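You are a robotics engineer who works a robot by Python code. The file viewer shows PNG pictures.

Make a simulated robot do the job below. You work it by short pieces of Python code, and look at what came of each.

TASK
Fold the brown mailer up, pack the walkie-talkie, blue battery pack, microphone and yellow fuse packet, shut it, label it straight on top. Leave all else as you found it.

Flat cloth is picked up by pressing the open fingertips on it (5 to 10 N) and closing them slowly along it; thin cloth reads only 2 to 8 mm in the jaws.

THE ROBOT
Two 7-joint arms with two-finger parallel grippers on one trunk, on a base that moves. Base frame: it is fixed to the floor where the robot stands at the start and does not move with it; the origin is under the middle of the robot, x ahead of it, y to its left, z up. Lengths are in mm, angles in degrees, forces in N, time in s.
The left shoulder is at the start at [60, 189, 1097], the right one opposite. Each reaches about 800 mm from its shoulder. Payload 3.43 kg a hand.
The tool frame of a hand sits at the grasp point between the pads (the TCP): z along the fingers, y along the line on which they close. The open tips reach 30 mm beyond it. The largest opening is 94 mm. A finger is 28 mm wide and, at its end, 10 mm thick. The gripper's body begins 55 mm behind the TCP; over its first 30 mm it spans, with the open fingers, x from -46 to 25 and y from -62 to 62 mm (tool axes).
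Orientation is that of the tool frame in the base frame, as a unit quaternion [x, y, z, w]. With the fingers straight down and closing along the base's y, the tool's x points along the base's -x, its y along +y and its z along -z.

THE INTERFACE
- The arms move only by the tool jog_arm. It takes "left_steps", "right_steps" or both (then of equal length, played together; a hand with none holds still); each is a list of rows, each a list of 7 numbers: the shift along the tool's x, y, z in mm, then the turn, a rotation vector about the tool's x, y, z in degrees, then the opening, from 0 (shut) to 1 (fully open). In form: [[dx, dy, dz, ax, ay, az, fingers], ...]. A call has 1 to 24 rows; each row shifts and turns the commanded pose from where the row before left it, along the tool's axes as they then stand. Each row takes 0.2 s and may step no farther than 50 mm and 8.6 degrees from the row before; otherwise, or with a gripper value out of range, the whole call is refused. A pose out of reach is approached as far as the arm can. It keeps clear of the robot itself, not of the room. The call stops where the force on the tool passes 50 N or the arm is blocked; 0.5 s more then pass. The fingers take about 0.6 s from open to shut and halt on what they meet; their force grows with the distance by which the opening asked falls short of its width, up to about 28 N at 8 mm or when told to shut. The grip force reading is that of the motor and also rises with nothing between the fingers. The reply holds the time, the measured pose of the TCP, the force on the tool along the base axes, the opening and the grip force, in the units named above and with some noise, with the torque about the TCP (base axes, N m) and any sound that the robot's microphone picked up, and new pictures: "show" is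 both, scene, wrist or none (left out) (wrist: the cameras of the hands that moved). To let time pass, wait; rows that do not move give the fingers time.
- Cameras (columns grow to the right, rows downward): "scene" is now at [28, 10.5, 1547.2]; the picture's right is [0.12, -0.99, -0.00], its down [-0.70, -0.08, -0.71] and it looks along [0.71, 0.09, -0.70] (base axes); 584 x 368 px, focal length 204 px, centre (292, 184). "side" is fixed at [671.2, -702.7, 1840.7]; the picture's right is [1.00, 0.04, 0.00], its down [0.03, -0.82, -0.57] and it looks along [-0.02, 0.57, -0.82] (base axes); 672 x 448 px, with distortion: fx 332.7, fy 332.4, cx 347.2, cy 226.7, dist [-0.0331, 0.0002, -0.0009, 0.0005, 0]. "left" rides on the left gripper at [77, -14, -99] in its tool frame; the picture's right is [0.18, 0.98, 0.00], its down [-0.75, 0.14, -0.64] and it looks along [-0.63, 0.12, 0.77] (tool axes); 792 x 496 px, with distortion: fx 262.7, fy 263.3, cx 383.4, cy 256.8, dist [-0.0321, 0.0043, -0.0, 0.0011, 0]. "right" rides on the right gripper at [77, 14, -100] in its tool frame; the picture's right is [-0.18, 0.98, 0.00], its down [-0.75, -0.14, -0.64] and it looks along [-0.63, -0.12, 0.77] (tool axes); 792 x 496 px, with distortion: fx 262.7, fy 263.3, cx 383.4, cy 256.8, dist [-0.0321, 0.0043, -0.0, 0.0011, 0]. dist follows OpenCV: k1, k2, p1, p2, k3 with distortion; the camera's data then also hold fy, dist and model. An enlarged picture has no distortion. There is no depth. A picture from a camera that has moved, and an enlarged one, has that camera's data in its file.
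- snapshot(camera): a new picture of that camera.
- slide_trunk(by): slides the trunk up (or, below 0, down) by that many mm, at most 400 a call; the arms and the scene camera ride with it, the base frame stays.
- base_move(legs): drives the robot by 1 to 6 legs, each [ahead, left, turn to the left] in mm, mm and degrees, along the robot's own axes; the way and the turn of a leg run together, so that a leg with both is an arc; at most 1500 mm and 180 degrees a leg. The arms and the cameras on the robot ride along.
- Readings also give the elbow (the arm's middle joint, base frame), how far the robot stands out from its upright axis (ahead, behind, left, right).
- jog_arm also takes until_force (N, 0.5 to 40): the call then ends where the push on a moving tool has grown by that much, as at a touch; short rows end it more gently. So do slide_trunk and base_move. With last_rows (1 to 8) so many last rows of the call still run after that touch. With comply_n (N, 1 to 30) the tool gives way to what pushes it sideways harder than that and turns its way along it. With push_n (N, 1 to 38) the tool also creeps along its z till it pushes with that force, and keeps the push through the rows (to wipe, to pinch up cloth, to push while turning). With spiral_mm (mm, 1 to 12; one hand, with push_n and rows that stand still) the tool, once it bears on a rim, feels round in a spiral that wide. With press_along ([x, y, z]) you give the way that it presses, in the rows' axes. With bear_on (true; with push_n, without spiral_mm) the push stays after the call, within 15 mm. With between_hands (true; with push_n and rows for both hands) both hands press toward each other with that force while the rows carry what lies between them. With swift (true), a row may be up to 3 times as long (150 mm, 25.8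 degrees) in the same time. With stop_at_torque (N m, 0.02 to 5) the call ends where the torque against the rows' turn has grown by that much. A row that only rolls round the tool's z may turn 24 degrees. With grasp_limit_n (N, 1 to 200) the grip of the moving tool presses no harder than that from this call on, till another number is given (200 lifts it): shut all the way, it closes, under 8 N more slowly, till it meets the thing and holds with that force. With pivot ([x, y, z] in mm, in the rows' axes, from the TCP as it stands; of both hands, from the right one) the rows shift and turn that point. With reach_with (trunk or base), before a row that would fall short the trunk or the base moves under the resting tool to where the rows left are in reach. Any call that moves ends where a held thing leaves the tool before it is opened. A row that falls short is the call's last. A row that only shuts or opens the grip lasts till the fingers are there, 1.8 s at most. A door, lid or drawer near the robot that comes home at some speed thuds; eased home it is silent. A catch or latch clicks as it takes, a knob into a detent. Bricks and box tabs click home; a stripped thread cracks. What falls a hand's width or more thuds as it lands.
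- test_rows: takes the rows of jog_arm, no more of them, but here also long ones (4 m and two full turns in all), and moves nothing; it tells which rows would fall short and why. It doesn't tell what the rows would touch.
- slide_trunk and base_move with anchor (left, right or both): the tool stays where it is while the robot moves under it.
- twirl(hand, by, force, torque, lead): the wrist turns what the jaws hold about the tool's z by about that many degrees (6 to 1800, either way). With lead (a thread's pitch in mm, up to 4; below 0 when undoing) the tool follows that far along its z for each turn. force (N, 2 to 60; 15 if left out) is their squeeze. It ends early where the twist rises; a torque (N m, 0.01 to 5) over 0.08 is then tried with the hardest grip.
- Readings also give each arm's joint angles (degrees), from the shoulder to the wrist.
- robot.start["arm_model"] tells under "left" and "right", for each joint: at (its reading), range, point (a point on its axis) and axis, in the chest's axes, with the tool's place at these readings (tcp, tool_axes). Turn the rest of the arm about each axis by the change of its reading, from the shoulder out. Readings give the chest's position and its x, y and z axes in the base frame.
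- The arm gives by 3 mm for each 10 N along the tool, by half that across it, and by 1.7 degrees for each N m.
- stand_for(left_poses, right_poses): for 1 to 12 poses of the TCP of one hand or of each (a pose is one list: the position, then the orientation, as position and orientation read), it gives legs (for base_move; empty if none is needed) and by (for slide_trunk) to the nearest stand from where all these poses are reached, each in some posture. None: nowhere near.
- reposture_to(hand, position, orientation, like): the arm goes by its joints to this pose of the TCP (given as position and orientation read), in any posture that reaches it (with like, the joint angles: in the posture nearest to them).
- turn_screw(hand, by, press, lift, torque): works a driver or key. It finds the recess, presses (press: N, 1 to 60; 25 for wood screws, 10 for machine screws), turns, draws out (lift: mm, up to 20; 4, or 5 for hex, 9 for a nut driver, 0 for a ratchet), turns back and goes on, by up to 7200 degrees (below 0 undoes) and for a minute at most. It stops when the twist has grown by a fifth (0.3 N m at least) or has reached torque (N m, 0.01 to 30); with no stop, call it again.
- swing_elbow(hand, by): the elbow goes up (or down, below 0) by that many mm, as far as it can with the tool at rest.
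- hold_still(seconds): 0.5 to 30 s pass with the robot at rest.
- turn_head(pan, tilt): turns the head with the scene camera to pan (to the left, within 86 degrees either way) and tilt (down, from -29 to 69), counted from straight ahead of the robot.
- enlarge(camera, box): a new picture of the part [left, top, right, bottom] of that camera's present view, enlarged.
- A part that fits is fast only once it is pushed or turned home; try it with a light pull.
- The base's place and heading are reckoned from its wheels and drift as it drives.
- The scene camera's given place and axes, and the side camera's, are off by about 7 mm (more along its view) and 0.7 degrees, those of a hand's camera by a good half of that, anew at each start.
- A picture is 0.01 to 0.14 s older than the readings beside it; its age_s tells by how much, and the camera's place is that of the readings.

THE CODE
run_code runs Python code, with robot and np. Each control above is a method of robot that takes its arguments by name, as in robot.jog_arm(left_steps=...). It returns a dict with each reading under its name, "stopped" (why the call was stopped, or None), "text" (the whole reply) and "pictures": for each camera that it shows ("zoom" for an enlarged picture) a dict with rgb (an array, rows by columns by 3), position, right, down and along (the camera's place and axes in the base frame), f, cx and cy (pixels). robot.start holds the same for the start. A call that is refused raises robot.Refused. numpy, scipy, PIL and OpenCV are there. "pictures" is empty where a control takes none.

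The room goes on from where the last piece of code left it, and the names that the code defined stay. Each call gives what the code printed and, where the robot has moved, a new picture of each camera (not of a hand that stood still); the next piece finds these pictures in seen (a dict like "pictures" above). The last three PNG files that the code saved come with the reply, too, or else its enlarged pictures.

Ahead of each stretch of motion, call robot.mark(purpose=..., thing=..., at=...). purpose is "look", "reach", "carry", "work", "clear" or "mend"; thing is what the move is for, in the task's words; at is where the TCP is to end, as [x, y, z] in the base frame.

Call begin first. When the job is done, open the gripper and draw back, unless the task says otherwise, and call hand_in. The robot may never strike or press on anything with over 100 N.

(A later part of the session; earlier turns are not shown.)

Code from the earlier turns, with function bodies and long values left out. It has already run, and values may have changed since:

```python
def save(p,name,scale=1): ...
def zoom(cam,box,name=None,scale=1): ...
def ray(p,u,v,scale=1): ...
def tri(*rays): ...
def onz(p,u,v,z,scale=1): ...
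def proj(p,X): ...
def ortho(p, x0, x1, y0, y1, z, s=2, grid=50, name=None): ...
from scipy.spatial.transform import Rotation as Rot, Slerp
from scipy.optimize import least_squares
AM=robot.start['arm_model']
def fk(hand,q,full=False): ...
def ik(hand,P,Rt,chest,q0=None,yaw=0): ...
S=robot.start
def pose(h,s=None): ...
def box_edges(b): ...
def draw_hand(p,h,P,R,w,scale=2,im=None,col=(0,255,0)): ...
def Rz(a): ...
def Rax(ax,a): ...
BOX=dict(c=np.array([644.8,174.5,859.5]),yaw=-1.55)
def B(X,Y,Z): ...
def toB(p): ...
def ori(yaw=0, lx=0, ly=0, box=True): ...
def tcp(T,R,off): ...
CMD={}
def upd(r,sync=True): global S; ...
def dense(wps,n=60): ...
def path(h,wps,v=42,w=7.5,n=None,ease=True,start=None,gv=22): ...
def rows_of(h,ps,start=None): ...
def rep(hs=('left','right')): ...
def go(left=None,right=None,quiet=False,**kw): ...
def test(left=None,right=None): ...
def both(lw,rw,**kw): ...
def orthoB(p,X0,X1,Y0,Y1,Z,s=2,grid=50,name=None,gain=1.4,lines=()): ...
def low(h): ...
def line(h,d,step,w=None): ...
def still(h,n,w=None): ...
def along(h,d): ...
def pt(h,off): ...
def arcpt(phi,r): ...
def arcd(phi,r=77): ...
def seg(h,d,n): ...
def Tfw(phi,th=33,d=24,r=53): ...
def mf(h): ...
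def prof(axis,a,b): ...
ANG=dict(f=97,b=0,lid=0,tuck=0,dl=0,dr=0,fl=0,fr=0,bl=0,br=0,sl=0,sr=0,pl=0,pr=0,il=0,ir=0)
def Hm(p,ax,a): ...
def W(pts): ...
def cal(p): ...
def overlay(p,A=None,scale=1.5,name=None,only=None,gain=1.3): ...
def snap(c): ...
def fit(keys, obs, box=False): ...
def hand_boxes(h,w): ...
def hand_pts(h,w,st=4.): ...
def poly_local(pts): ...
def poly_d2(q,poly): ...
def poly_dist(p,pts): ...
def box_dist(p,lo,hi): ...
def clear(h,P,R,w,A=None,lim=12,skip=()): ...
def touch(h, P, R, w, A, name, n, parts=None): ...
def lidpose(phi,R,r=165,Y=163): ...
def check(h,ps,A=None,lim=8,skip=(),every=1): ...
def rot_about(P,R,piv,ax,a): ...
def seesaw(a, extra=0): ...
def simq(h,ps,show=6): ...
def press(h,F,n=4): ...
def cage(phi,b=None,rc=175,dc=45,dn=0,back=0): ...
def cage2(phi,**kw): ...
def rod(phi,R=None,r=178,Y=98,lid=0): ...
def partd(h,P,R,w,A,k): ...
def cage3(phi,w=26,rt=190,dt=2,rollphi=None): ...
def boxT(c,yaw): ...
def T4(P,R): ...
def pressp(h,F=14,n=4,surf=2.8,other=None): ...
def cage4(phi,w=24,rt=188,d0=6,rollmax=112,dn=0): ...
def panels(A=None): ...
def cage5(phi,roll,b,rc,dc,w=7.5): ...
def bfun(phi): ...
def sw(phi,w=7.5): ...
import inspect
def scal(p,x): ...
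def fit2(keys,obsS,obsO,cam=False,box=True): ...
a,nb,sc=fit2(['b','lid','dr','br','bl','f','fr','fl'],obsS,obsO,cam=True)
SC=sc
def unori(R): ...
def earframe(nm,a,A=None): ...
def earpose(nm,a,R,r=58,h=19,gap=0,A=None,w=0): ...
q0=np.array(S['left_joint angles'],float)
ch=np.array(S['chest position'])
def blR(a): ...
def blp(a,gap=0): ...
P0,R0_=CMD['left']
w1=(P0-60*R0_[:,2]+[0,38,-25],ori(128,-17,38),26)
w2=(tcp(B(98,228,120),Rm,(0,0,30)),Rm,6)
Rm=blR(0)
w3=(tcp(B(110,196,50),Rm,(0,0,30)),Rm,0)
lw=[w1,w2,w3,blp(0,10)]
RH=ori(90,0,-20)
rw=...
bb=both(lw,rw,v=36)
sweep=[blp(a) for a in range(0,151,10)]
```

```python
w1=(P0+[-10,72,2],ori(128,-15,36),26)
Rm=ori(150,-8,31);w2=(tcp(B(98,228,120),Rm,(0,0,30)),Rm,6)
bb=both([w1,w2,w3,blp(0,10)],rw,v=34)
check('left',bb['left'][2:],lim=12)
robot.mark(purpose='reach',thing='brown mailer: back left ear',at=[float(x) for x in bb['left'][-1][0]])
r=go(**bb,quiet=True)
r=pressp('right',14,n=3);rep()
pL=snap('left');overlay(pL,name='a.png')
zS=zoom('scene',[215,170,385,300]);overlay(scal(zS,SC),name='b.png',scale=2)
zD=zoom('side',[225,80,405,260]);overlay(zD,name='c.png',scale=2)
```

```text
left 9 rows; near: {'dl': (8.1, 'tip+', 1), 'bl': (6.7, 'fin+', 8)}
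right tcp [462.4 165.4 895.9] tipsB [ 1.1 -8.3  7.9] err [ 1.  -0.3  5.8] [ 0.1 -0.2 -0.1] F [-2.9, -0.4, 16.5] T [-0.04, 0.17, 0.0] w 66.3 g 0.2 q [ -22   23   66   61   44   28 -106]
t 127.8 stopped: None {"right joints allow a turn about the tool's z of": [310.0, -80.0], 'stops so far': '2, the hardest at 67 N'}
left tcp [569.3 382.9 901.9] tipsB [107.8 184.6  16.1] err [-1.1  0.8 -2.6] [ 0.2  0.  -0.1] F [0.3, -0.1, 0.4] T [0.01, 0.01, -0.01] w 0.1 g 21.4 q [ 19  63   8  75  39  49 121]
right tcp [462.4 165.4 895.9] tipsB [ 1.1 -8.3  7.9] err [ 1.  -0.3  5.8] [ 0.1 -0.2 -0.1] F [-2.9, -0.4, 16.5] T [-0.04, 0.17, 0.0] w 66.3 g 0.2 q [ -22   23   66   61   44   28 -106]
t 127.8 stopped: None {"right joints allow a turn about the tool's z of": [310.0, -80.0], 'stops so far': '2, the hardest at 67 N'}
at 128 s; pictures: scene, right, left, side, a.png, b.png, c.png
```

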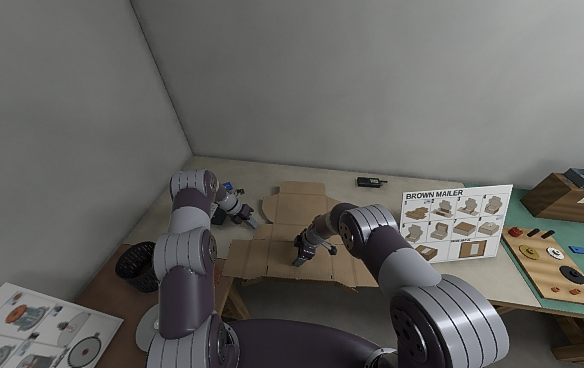

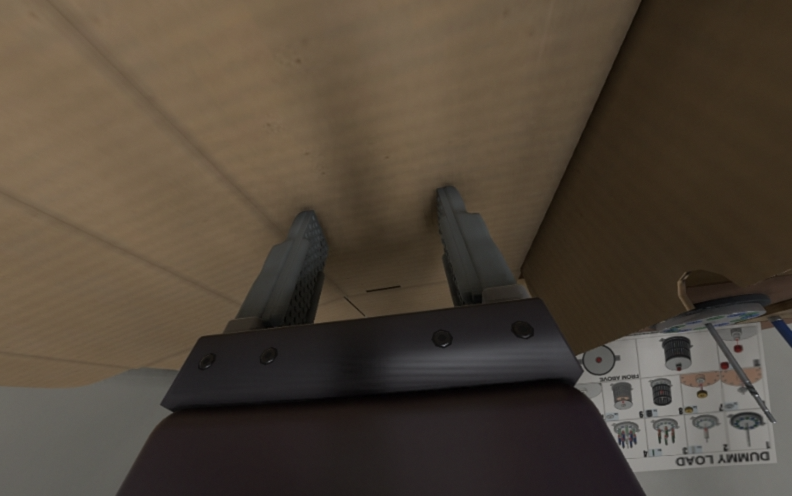

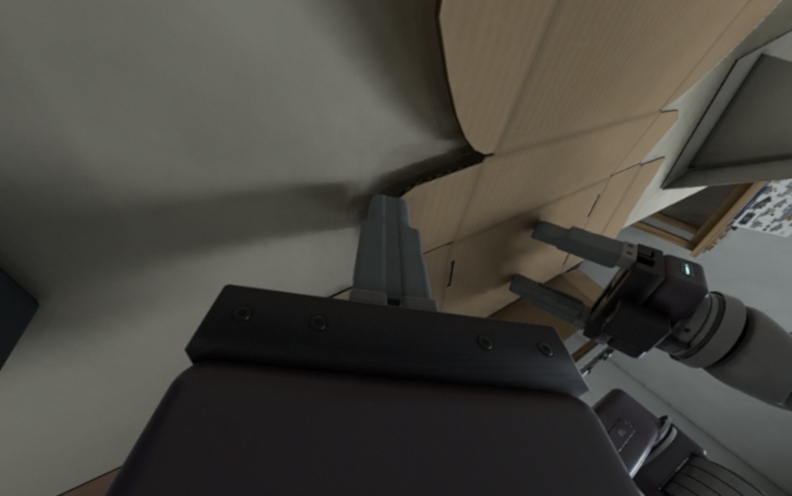

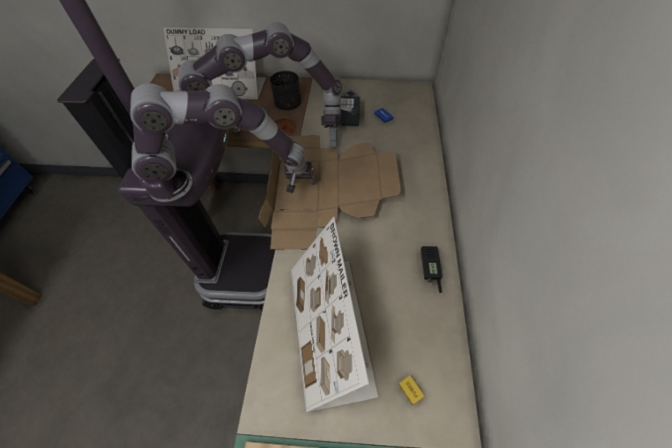

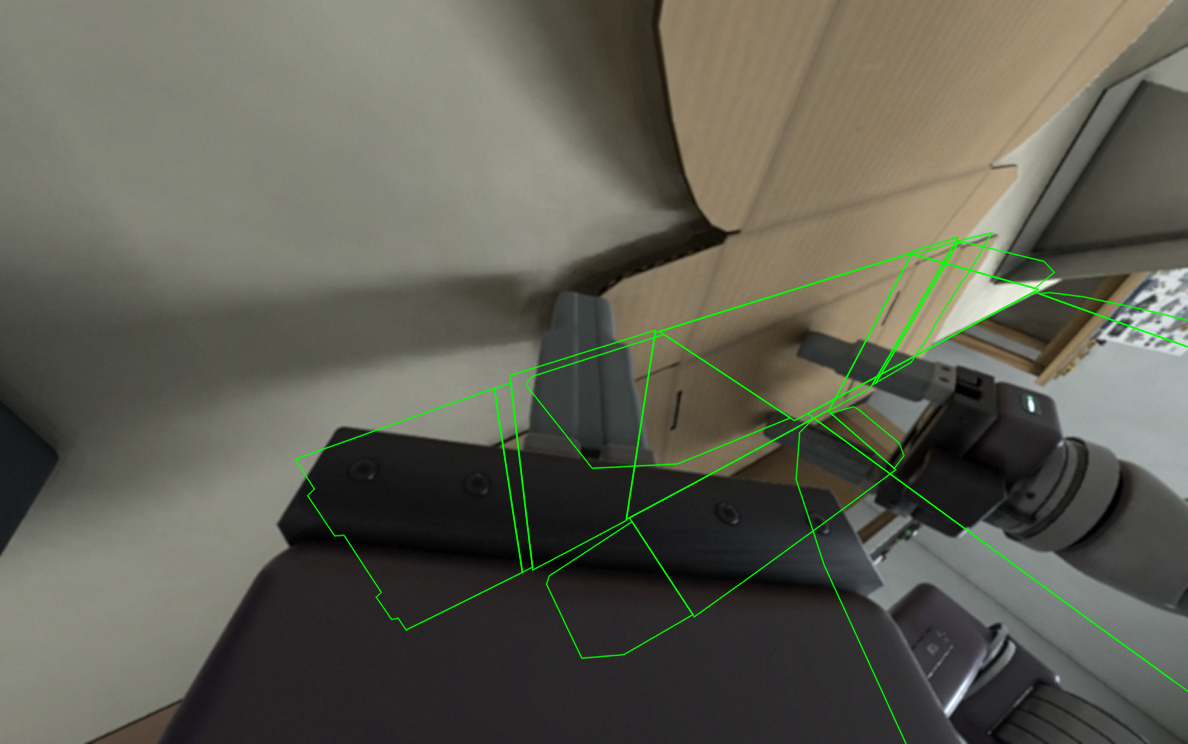

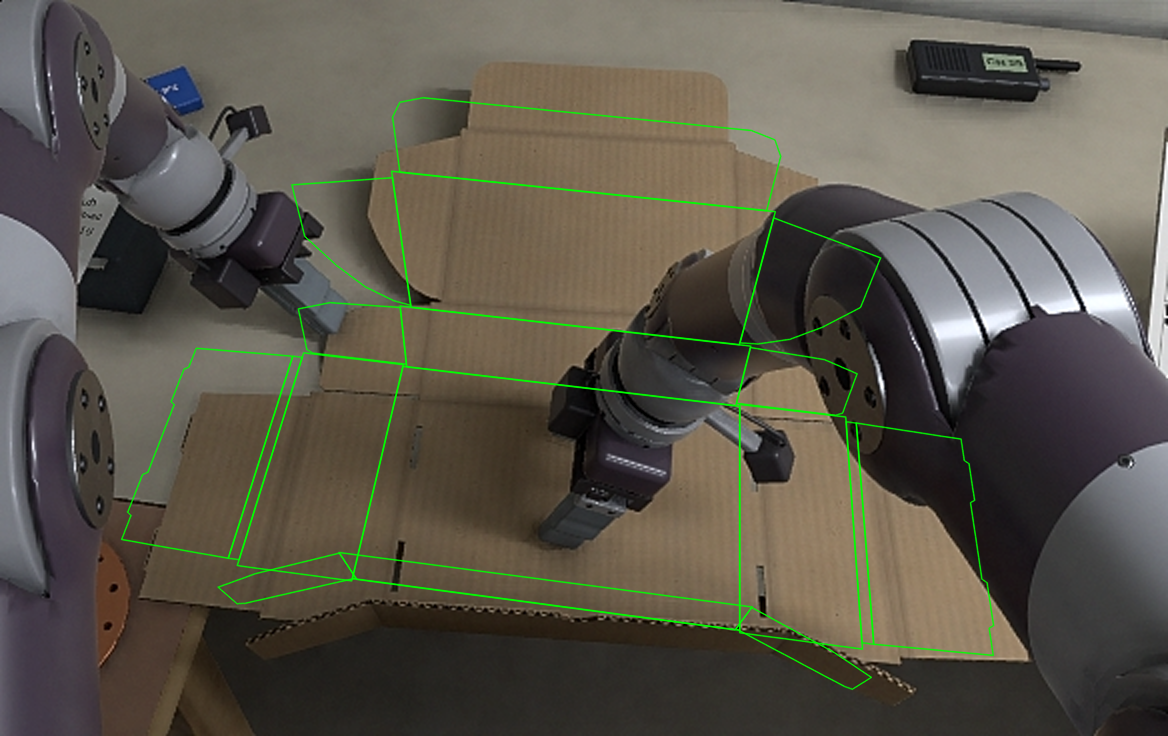

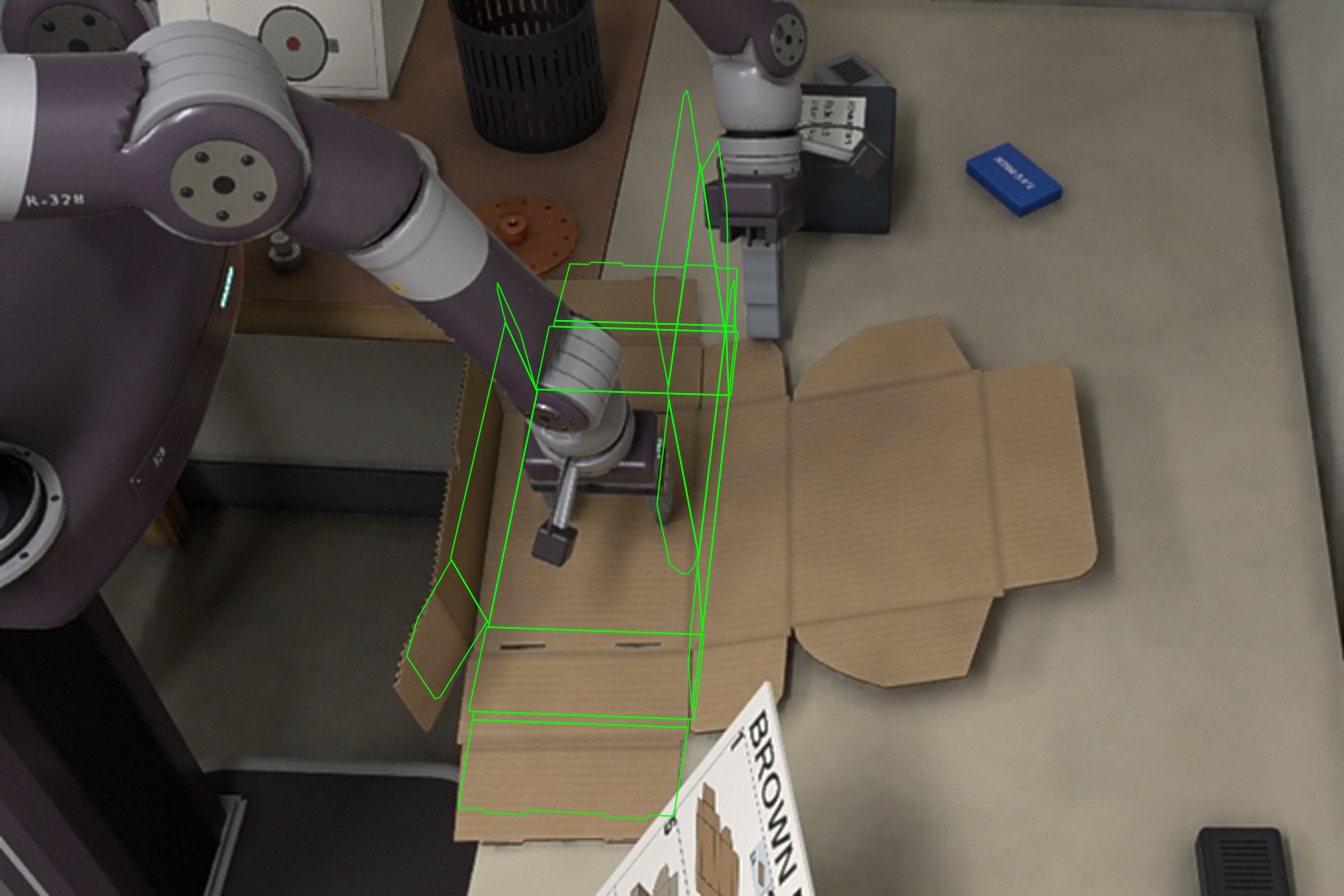

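```python
z1=zoom('left',[300,110,540,330],'a.png',1.5)
z2=zoom('scene',[225,205,285,250],'b.png',2)
z3=zoom('side',[310,125,370,175],'c.png',2)
print(r['text'])
```

```text
t: 127.8
left_position: [569.3, 382.9, 901.9]
left_orientation: [0.963, -0.083, 0.038, 0.255]
left_contact_force: [0.3, -0.1, 0.4]
left_ft_torque: [0.01, 0.01, -0.01]
left_gripper_width: 0.1
left_finger_force: 21.4
left_joint angles: [19.3, 63.0, 8.3, 75.3, 39.2, 49.4, 120.8]
left_elbow: [394.8, 425.9, 1289.2]
right_position: [462.4, 165.4, 895.9]
right_orientation: [-0.694, 0.698, 0.122, 0.125]
right_contact_force: [-2.9, -0.4, 16.5]
right_ft_torque: [-0.04, 0.17, 0.0]
right_gripper_width: 66.3
right_finger_force: 0.2
right_joint angles: [-22.5, 23.4, 66.4, 61.3, 43.5, 27.5, -106.0]
right_elbow: [314.5, 33.2, 1306.1]
right joints allow a turn about the tool's z of: [310.0, -80.0]
trunk travel left (down, up): [-769.0, 221.0]
robot x, y, heading: [47.9, 135.9, -0.3]
stands out: [622.0, 248.0, 410.0, 273.0]
chest position: [47.6, 138.0, 1197.3]
chest axes: [[1.0, -0.0018, -0.0005], [0.0018, 1.0, -0.001], [0.0005, 0.001, 1.0]]
head pan, tilt: [6.9, 44.5]
stops so far: 2, the hardest at 67 N
at 128 s; pictures: a.png, b.png, c.png
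```

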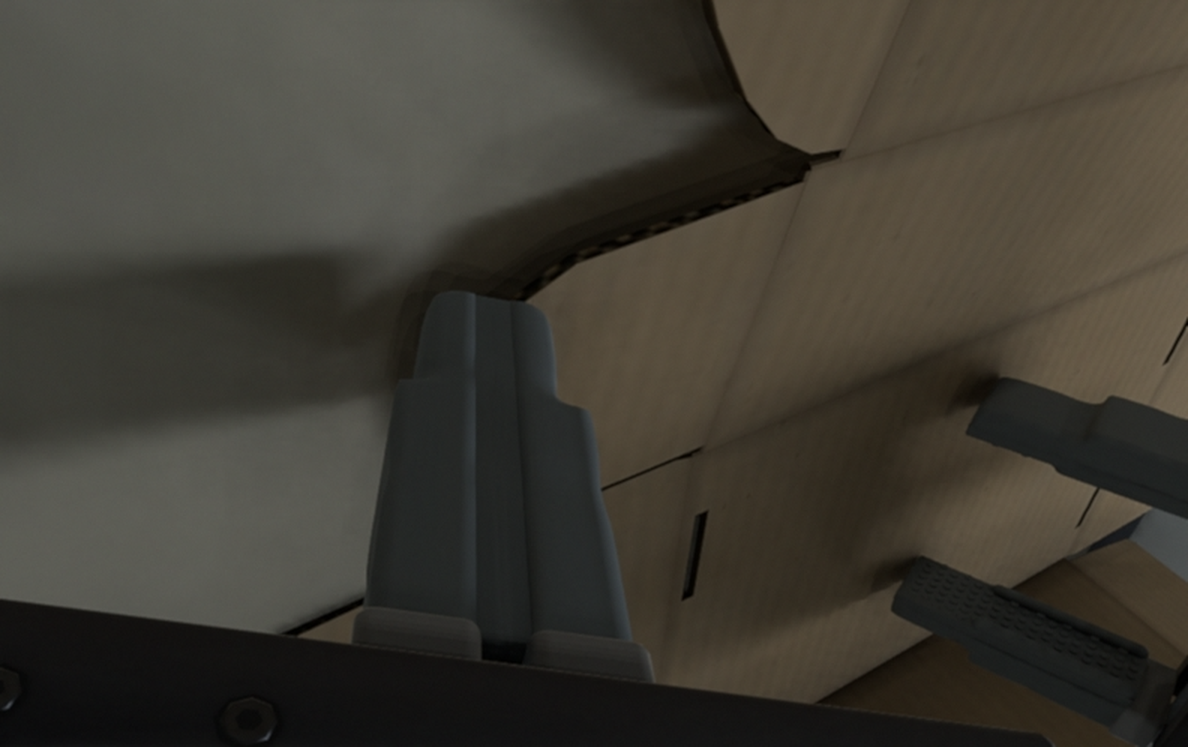

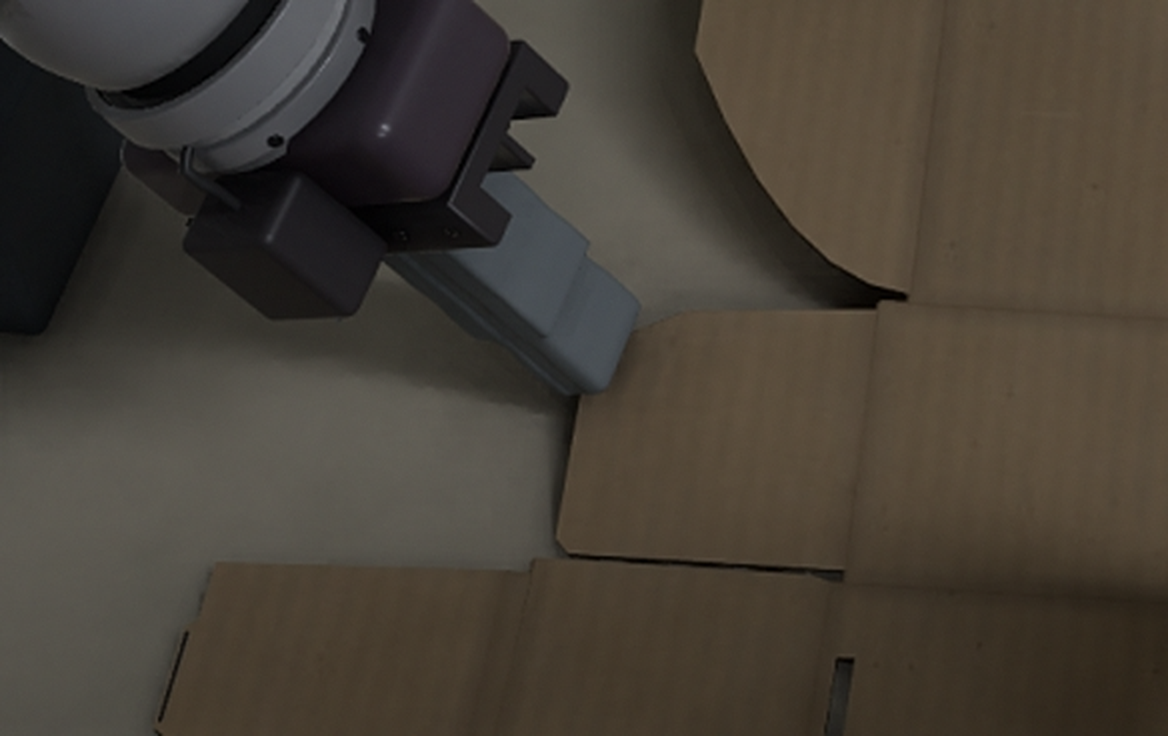

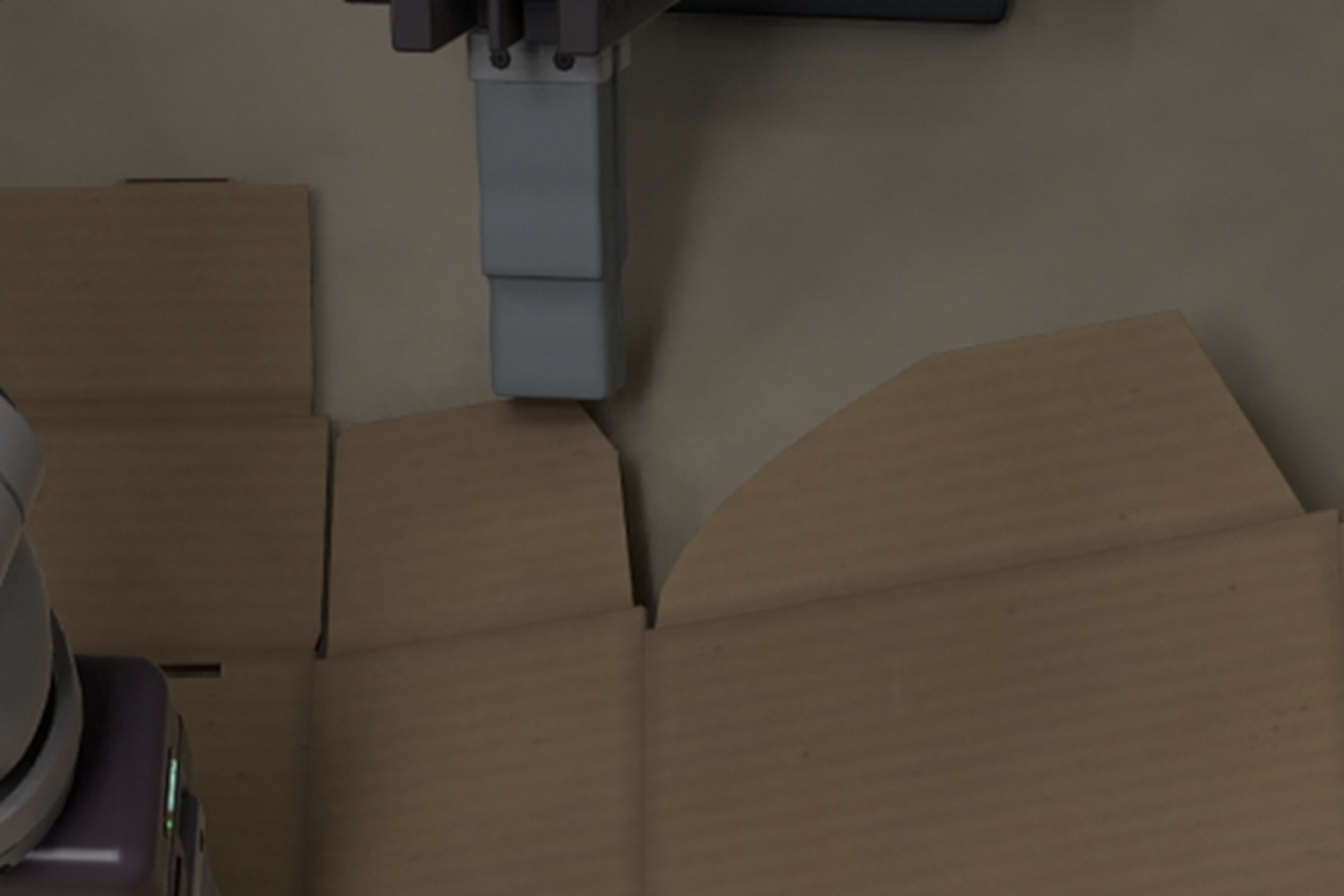

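```python
ANG.update(b=12,lid=0,dl=0,bl=0)
obsS=[(zS,2,n,i,uv) for n,i,uv in [('il',2,(201,393)),('il',11,(140,598)),('sl',3,(260,617)),('sl',2,(311,391)),('ir',11,(1029,660)),('sr',3,(899,663)),('b',2,(433,305)),('b',1,(419,396)),('lid',2,(462,128)),('lid',3,(735,142)),('dl',5,(376,153)),('dl',4,(368,217)),('bl',5,(324,390)),('f',2,(372,600)),('f',3,(772,627)),('fr',3,(915,690)),('fl',3,(247,641))]]
obsO=[(zD,2,n,i,uv) for n,i,uv in [('il',2,(697,280)),('ir',11,(455,838)),('sr',3,(459,742)),('lid',2,(983,371)),('lid',3,(1003,595)),('dr',5,(968,675)),('dr',4,(888,687)),('dl',5,(936,314)),('b',2,(790,399)),('b',3,(790,636)),('fr',3,(393,685))]]+[(z1,1.5,'b',2,(806,181)),(z1,1.5,'b',1,(699,452)),(z1,1.5,'bl',2,(577,264)),(z1,1.5,'lid',1,(843,154)),(z3,2,'bl',2,(618,452)),(z3,2,'bl',3,(577,399)),(z3,2,'bl',0,(328,657))]
a,nb,_=fit2(['b','lid','dl','dr','bl','f','fr','fl'],obsS,obsO);print(nb)
ANG.update(a);BOX.update(nb)
print(clear('left',*pose('left'),0,lim=15));print(clear('right',*pose('right'),66,lim=15));rep()
overlay(pL,name='a.png');overlay(z3,name='b.png',scale=2);overlay(zD,name='c.png',scale=2)
```

```text
{'b': 12.1, 'lid': -0.7, 'dl': 2.3, 'dr': -2.2, 'bl': -2.2, 'f': 79.5, 'fr': -19.8, 'fl': -19.4} [-17.3 -19.7   3.5] res [-0.4 -2.3 -1.8 -2.   0.3 -1.3  0.9 -1.6  1.4 -0.7  1.8 -1.3 -1.4 -4.   0.2  1.3  0.1  0.7 -0.2  1.9  1.3 -0.1 -0.5 -2.9 -0.1 -1.5 -0.6 -1.8 15.4  0.2  2.
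  0.5 -0.3  0.  -0.3 -1.2 -1.5 -0.8 -1.9 -2.8 -3.4 -1.  -1.6 -1.4 -1.4  0.9 -1.4 -0.1  0.8  1.6 -1.8 -4.6 -1.2 -3.7 -0.1  0.4 -1.8 -4.3 -2.5 -0.3 -4.6 -2.2
 -3.1 -0.5 -0.6  0.3 -2.8 -1.8 -0.8 -1. ]
{'c': array([444.2, 164.3, 859.8]), 'yaw': np.float64(3.1853695430397364)}
{'bl': (0.0, 'tip-'), 'table': (9.4, 'tip-')}
{'base': (0.2, 'tip+'), 'table': (2.8, 'tip+')}
left tcp [569.3 382.9 901.9] tipsB [137.2 196.4  16.1] err [-1.1  0.8 -2.6] [ 0.2  0.  -0.1] F [0.3, -0.1, 0.4] T [0.01, 0.01, -0.01] w 0.1 g 21.4 q [ 19  63   8  75  39  49 121]
right tcp [462.4 165.4 895.9] tipsB [19.  10.4  7.9] err [ 1.  -0.3  5.8] [ 0.1 -0.2 -0.1] F [-2.9, -0.4, 16.5] T [-0.04, 0.17, 0.0] w 66.3 g 0.2 q [ -22   23   66   61   44   28 -106]
t 127.8 stopped: None {"right joints allow a turn about the tool's z of": [310.0, -80.0], 'stops so far': '2, the hardest at 67 N'}
at 128 s; pictures: a.png, b.png, c.png
```

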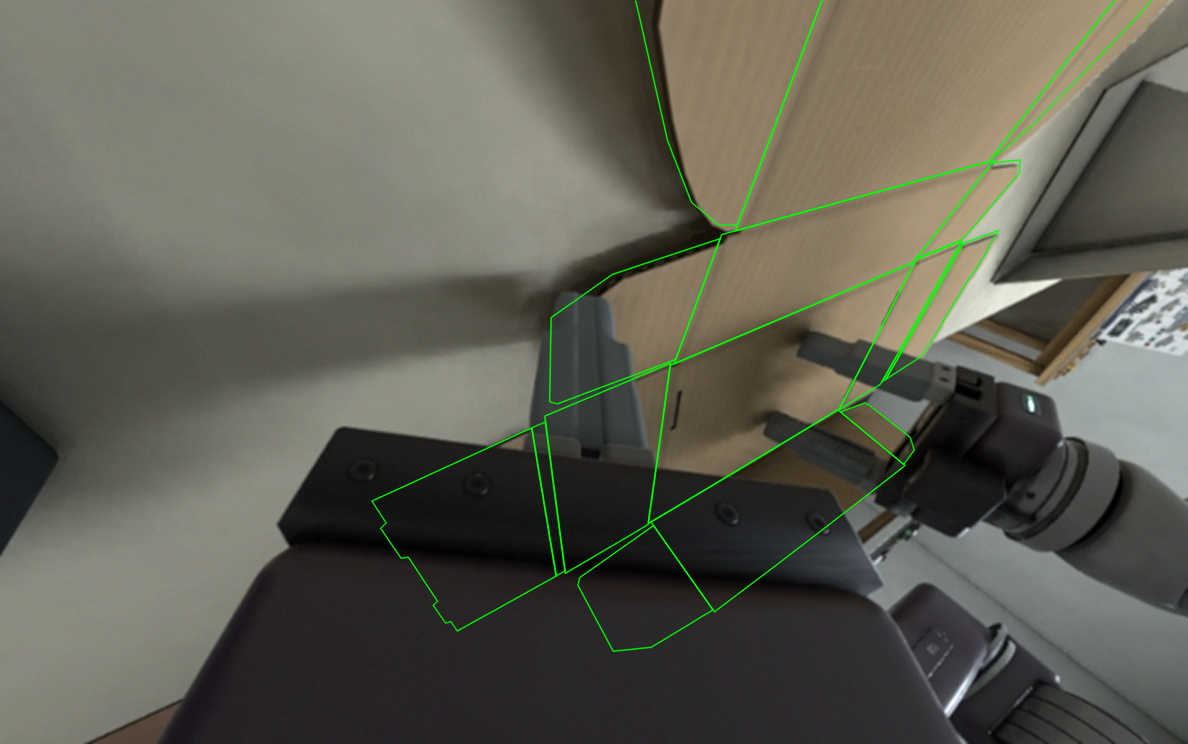

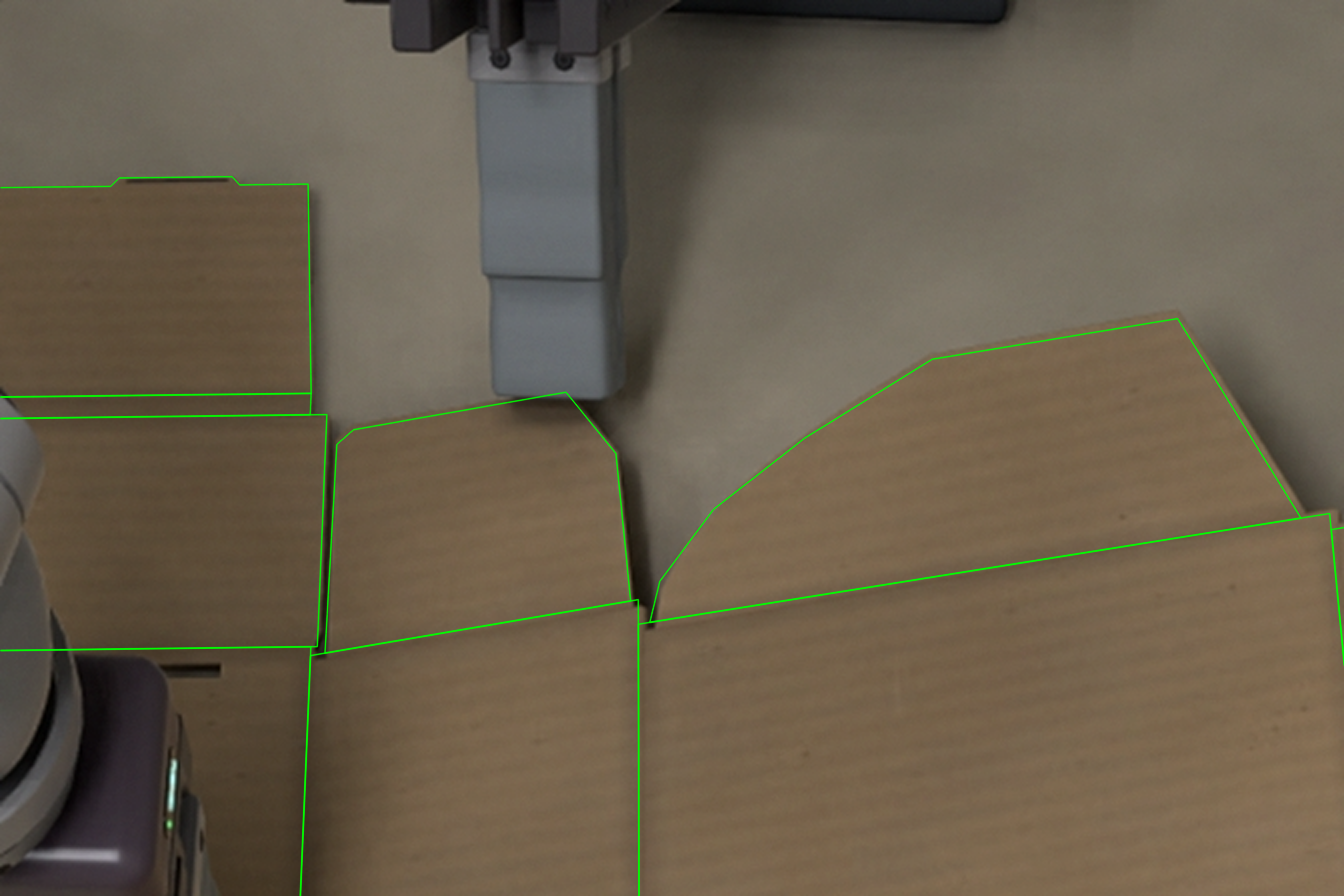

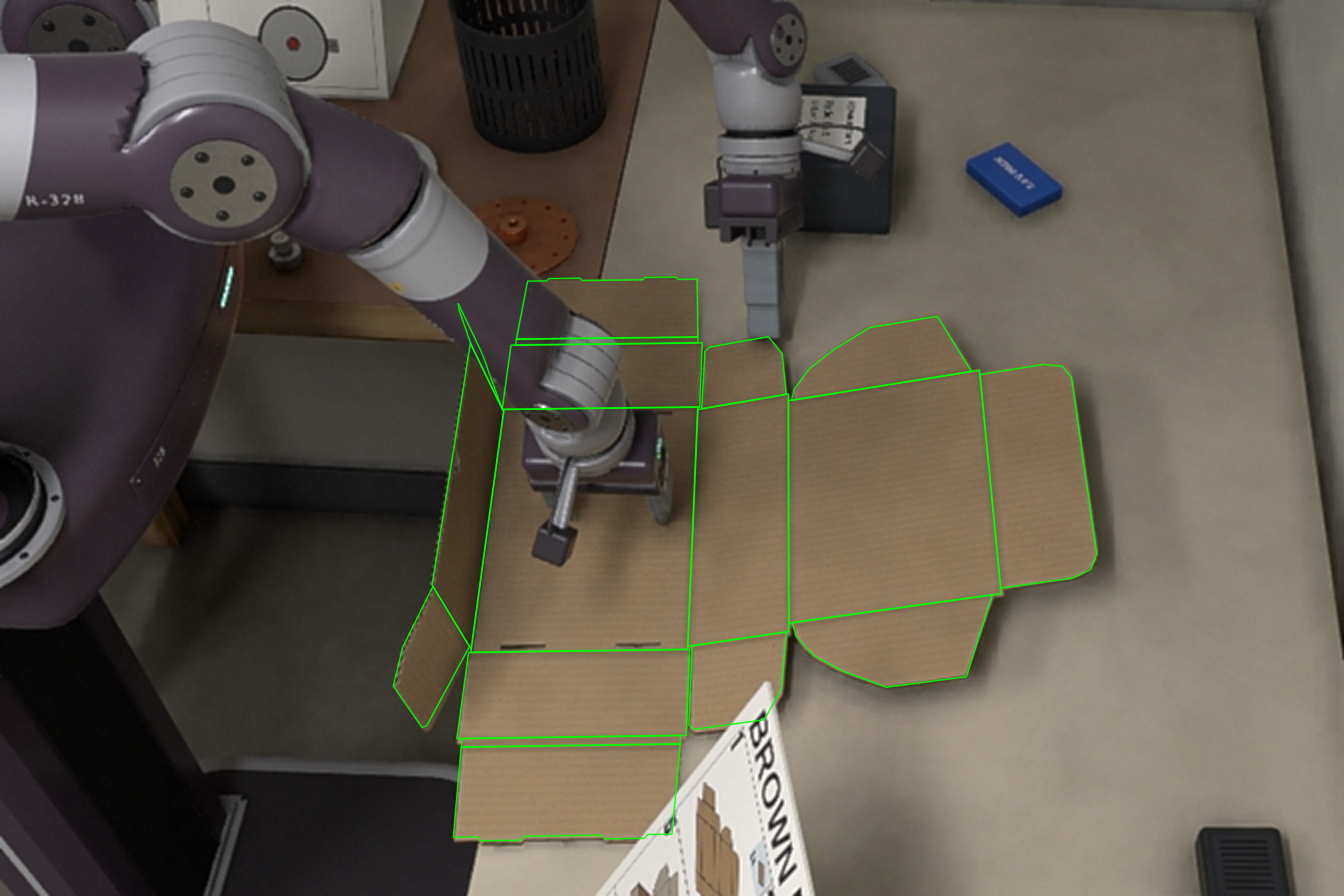

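```python
print(np.array(AM['left']['range']).T,np.array(AM['right']['range']).T)
def Rb(b,y):
    b=np.array(b,float);b/=np.linalg.norm(b);y=np.array(y,float);y-=(y@b)*b;y/=np.linalg.norm(y)
    return Rz(BOX['yaw'])@np.stack([np.cross(y,-b),y,-b],1)
q0=np.array(S['left_joint angles'],float);ch=np.array(S['chest position'])
for b in [(0,.77,.64),(-.15,.76,.63),(-.3,.72,.62),(-.45,.65,.6),(-.15,.68,.72),(-.3,.64,.7)]:
  for sg in (1,-1):
    R=Rb(b,(0,0,sg));P=tcp(B(140,215,6),R,(0,-sg*18,30));q,e=ik('left',P,R,ch,q0,yaw=-0.3)
    print(b,sg,'camx',(Rz(-BOX['yaw'])@R)[:,0].round(1),q.round().astype(int),round(e,1),clear('left',P,R,26,lim=15))
def grip(nm,phi,a,beta,h,r,sg,off=22,w=0):
    o,u,d,n=earframe(nm,a,{nm[0]:phi});bt=np.radians(beta);R=Rb(np.cos(bt)*u+np.sin(bt)*d,sg*n)
    return tcp(B(*(o+h*u+r*d)),R,(0,0,off)),R,w
for sg in(1,-1):
  print('sg',sg)
  for phi,a_,be in[(25,45,100),(25,70,95),(30,90,85),(50,90,62),(70,90,38),(91,90,15),(91,120,15),(91,137,20)]:
    P,R,w=grip('bl',phi,a_,be,55,63,sg);q,e=ik('left',P,R,ch,q0,yaw=-0.3)
    print('  ',phi,a_,be,(Rz(-BOX['yaw'])@R)[:,0].round(1),q.round().astype(int),round(e,1),clear('left',P,R,3,{'b':phi,'bl':a_},lim=15,skip=('bl',)))
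```

```text
[[-129.  -18.  -26.    2. -164. -115. -172.]
 [ 129.  155.   95.  147.  164.   55.  172.]] [[-129.  -18.  -26.    2. -164. -115. -172.]
 [ 129.  155.   95.  147.  164.   55.  172.]]
(0, 0.77, 0.64) 1 camx [1. 0. 0.] [ 25  77 -12  88  55  54 117] 38.4 {'bl': (7.2, 'tip-'), 'table': (2.0, 'tip-')}
(0, 0.77, 0.64) -1 camx [-1. -0.  0.] [ 25  77 -12  88  55  54 -63] 38.3 {'bl': (7.2, 'tip+'), 'table': (2.0, 'tip+')}
(-0.15, 0.76, 0.63) 1 camx [1.  0.2 0. ] [ 27  77 -12  91  62  54 117] 21.5 {'bl': (4.8, 'tip-'), 'table': (1.9, 'tip-'), 'disp': (8.9, 'cam')}
(-0.15, 0.76, 0.63) -1 camx [-1.  -0.2  0. ] [ 27  77 -12  91  62  54 -63] 21.5 {'bl': (4.8, 'tip+'), 'table': (1.9, 'tip+'), 'disp': (15.0, 'wrist')}
(-0.3, 0.72, 0.62) 1 camx [0.9 0.4 0. ] [ 29  77 -12  95  72  54 115] 4.9 {'bl': (2.4, 'tip-'), 'table': (1.9, 'tip-'), 'disp': (1.6, 'cam')}
(-0.3, 0.72, 0.62) -1 camx [-0.9 -0.4  0. ] [ 29  77 -12  95  72  54 -65] 4.8 {'bl': (2.4, 'tip+'), 'table': (1.9, 'tip+')}
(-0.45, 0.65, 0.6) 1 camx [0.8 0.6 0. ] [ 30  59  21  84  86  52 111] 0.0 {'bl': (0.3, 'tip-'), 'table': (1.8, 'tip-'), 'disp': (0.0, 'cam')}
(-0.45, 0.65, 0.6) -1 camx [-0.8 -0.6 -0. ] [ 30  41  65  46  77  54 -54] 0.0 {'bl': (0.3, 'tip+'), 'table': (1.8, 'tip+')}
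(-0.15, 0.68, 0.72) 1 camx [1.  0.2 0. ] [ 26  77 -12  88  57  54 124] 1.9 {'bl': (4.0, 'tip-'), 'table': (2.3, 'tip-')}
(-0.15, 0.68, 0.72) -1 camx [-1.  -0.2  0. ] [ 26  77 -12  88  57  54 -56] 1.9 {'bl': (4.0, 'tip+'), 'table': (2.3, 'tip+')}
(-0.3, 0.64, 0.7) 1 camx [0.9 0.4 0. ] [ 27  61  15  81  70  49 121] 0.0 {'bl': (1.4, 'tip-'), 'table': (2.2, 'tip-'), 'disp': (12.9, 'cam')}
(-0.3, 0.64, 0.7) -1 camx [-0.9 -0.4  0. ] [ 27  45  51  52  64  52 -49] 0.0 {'bl': (1.4, 'tip+'), 'table': (2.2, 'tip+')}
sg 1
   25 45 100 [0.8 0.1 0.5] [27 42 39 86 90 54 67] 3.1 {}
   25 70 95 [0.9 0.  0.5] [11  8 70 77 97 24 77] 0.0 {}
   30 90 85 [ 0.9 -0.   0.4] [ -6  18  45  96  45  -6 144] 0.0 {}
   50 90 62 [ 0.9 -0.   0.4] [ -7  16  44 102  47  -5 143] 0.0 {}
   70 90 38 [ 1.  -0.   0.3] [ -7  17  42 106  49  -4 141] 0.0 {}
   91 90 15 [ 1.  -0.   0.3] [ -8  12  52 102  48  -4 142] 0.0 {'lid': (3.6, 'cam'), 'dl': (-1.3, 'cam')}
   91 120 15 [0.8 0.5 0.3] [-18  39  12 120  83 -12 148] 0.0 {'lid': (3.2, 'cam'), 'dl': (-1.1, 'cam')}
   91 137 20 [0.6 0.7 0.4] [-24  43   8 116 105 -20 147] 0.0 {'lid': (4.9, 'cam'), 'dl': (5.1, 'cam')}
sg -1
   25 45 100 [-0.8 -0.1 -0.5] [ 21  65 -12 139 141  54 171] 144.5 {}
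   25 70 95 [-0.9 -0.  -0.5] [ 11  36  21 112 -56 -29  47] 0.0 {}
   30 90 85 [-0.9  0.  -0.4] [ -6   5  68  79 -49   5  58] 0.0 {}
   50 90 62 [-0.9  0.  -0.4] [ -7  37   8 125  19 -12  -9] 0.0 {}
   70 90 38 [-1.   0.  -0.3] [ -7  37   8 127  18 -10  -8] 0.0 {}
   91 90 15 [-1.   0.  -0.3] [ -8  36  15 126  14 -13  -3] 0.0 {}
   91 120 15 [-0.8 -0.5 -0.3] [-18  11  59  89 -50  16  99] 0.0 {}
   91 137 20 [-0.6 -0.7 -0.4] [-24  19  52  87 -54  25 124] 0.0 {'lid': (8.4, 'body')}
at 128 s; pictures: none, as the robot has not moved
```

```python
def rotpath(h,Rs,Ts,ws,off=(0,0,30)): return [(tcp(B(*T),R,off),R,w) for R,T,w in zip(Rs,Ts,ws)]
bH=np.array([-.40,.68,.615]);RHK=Rb(bH,(0,0,-1));print(unori(RHK),unori(CMD['left'][1]))
yk,lxk,lyk=unori(RHK)
Pk=tcp(B(136,226,16),RHK,(0,13,30))
wps=rotpath('left',[ori(150,-4,31),ori(100,-10,36),ori(45,-18,41)],[(138,218,34),(137,232,44),(135,232,38)],[2,12,22])+[(Pk,RHK,26)]
ps=path('left',wps,w=8.4)
check('left',ps[1:],lim=20);simq('left',ps,6);test(left=ps)
```

```text
[ 19.9 -23.6  47.9] [167.   -0.3  30.1]
left 18 rows; near: {'bl': (15.7, 'tip-', 0), 'table': (7.9, 'tip+', 17), 'disp': (17.2, 'body', 17)}
    0 [ 20  62   9  75  40  50 117   0]
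    4 [24 57 13 78 46 48 77  0]
    7 [27 55 16 77 50 49 47  0]
    11 [29 52 23 76 59 48  5  0]
    14 [ 30  50  29  74  64  50 -26   0]
    18 [ 31  57  26  77  77  54 -64   0]
    max step [ 1.6  5.6 10.5  7.9  3.8  1.5 11.4] max err 0.0
every row is in reach
at 128 s; pictures: scene, side
```

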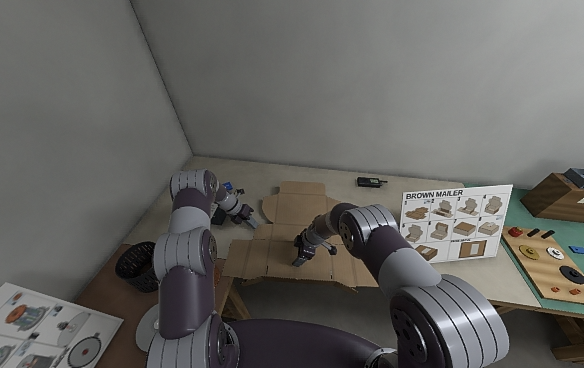

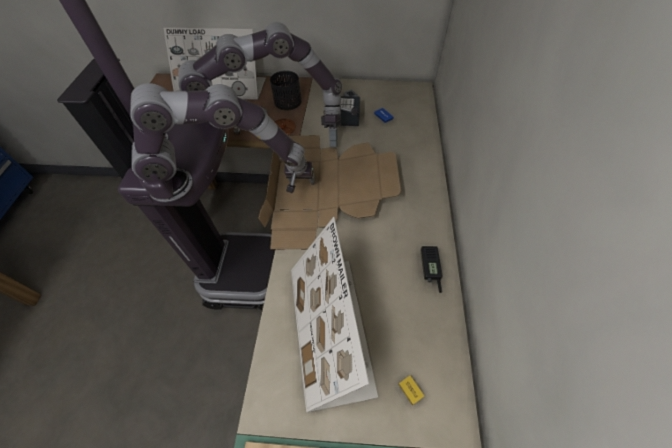

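```python
zb1=zoom('scene',[100,225,180,300],'a.png',1.5);zb2=zoom('side',[255,62,320,118],'b.png',1.5)
for z_ in (960,980,1000,1020):
    im1=ortho(scal(zb1,SC),200,460,500,760,z_,s=1.5) if False else None
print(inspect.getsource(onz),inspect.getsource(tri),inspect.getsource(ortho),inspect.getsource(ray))
```

```text
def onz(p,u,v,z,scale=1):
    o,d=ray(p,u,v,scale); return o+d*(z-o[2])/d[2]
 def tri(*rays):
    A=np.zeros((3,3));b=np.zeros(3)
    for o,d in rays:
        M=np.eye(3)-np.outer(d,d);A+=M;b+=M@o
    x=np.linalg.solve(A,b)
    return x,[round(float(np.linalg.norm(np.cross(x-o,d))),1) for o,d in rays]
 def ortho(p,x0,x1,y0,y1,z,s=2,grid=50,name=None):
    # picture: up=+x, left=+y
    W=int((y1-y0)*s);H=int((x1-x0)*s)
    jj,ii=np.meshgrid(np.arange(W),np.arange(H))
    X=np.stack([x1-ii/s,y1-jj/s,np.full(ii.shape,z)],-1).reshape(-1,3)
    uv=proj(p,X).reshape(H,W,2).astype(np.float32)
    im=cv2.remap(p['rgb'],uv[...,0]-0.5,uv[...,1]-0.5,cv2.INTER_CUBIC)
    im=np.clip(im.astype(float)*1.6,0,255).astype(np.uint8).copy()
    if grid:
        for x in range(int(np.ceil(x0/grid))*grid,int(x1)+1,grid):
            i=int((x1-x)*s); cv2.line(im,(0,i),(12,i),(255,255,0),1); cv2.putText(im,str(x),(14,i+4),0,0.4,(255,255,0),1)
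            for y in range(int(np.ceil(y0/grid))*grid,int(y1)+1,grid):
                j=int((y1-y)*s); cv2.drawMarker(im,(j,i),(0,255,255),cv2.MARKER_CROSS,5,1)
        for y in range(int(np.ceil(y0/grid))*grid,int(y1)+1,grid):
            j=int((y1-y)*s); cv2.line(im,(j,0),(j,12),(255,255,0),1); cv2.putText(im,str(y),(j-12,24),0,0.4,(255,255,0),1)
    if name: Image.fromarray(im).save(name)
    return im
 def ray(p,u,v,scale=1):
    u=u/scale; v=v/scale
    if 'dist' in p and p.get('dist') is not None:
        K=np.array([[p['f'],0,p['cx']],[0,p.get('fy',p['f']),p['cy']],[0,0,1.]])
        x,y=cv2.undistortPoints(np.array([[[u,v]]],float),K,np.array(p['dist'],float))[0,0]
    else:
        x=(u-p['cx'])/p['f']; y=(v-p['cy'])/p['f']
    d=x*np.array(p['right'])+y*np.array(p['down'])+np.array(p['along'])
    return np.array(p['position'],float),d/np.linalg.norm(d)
at 128 s; pictures: a.png, b.png
```

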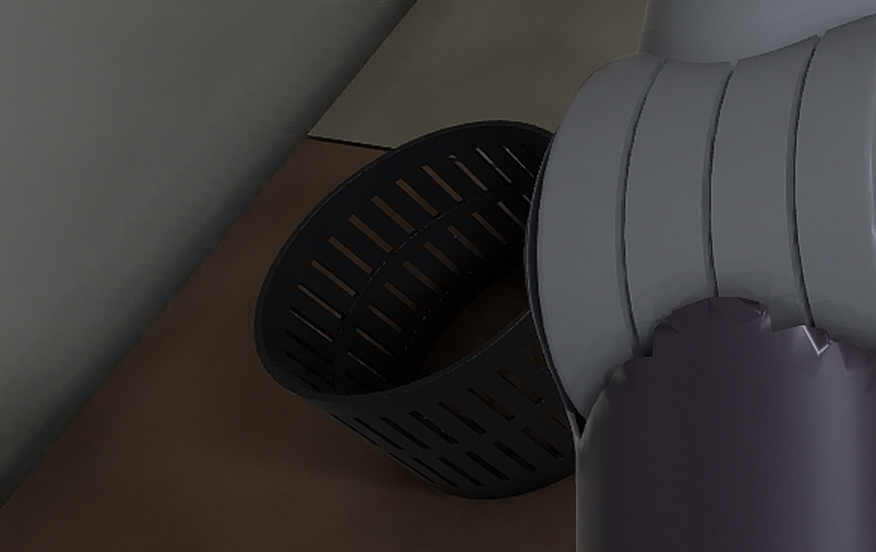

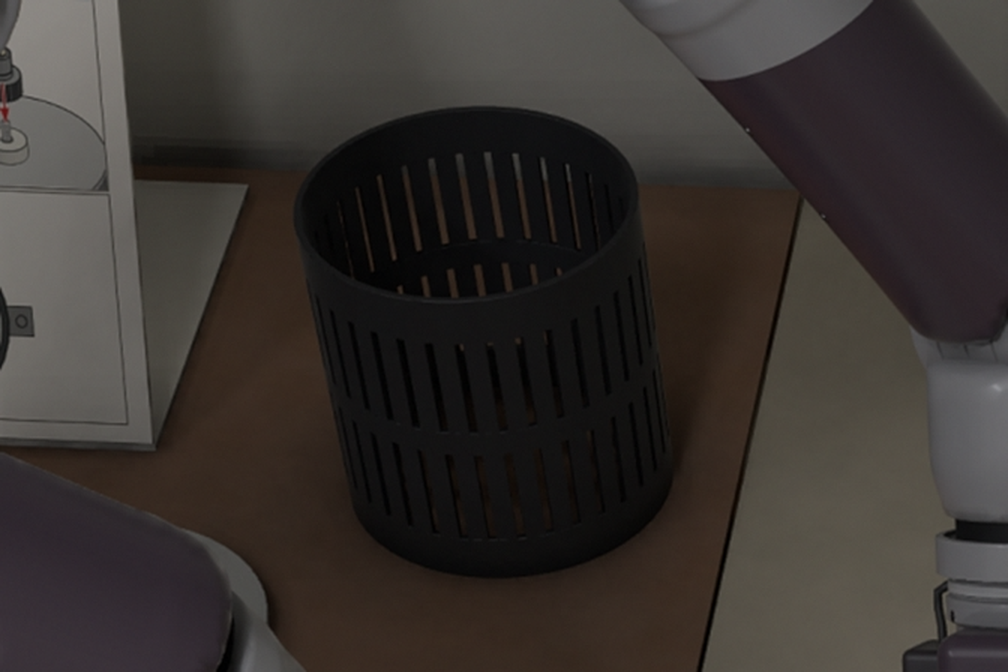

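```python
c2=cal(zb2)
f_=[onz(c2,u,v,860,1.5) for u,v in[(352,500),(505,576),(673,470)]];print(f_)
for z_ in(1000,1020,1040): print(z_,onz(c2,468,205,z_,1.5),onz(scal(zb1,SC),420,260,z_,1.5))
Pw=Pk-240*RHK[:,2];print('wrist',Pw)
cb=(f_[0]+f_[2])/2;dist=np.linalg.norm(Pw[:2]-cb[:2])-np.linalg.norm(f_[0]-f_[2])/2;print(cb,dist)
if dist>85:
    robot.mark(purpose='mend',thing='brown mailer: back left ear',at=[float(x) for x in Pk])
    r=go(left=ps,quiet=True);rep()
    pL=snap('left');overlay(pL,name='a.png');zD=zoom('side',[290,110,410,190]);overlay(zD,name='b.png',scale=2)
```

```text
[array([263.9, 683.9, 860. ]), array([334. , 636.2, 860. ]), array([393.7, 709.3, 860. ])]
1000 [ 336.1  669.7 1000. ] [ 315.2  681.  1000. ]
1020 [ 344.   636.9 1020. ] [ 307.9  664.8 1020. ]
1040 [ 352.   604.2 1040. ] [ 300.5  648.6 1040. ]
wrist [ 453.8  568.1 1052.1]
[328.8 696.6 860. ] 113.16005797423871
left tcp [559.7 410.8 901.9] tipsB [141.1 219.3  23.8] err [ 1.   0.3 -2.6] [-0.2 -0.2  0. ] F [0.2, -0.2, -0.5] T [0.01, -0.02, -0.01] w 26.1 g 0.1 q [ 31  54  34  70  76  55 -62]
right tcp [462.4 165.4 895.9] tipsB [18.9 10.4  7.9] err [ 1.  -0.3  5.8] [ 0.  -0.1 -0. ] F [-2.6, -0.7, 16.0] T [-0.04, 0.17, 0.01] w 66.3 g 0.5 q [ -22   24   68   60   43   28 -106]
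t 132.8 stopped: None {"left joints allow a turn about the tool's z of": [110.0, -240.0], 'stops so far': '2, the hardest at 67 N'}
at 133 s; pictures: scene, left, side, a.png, b.png
```

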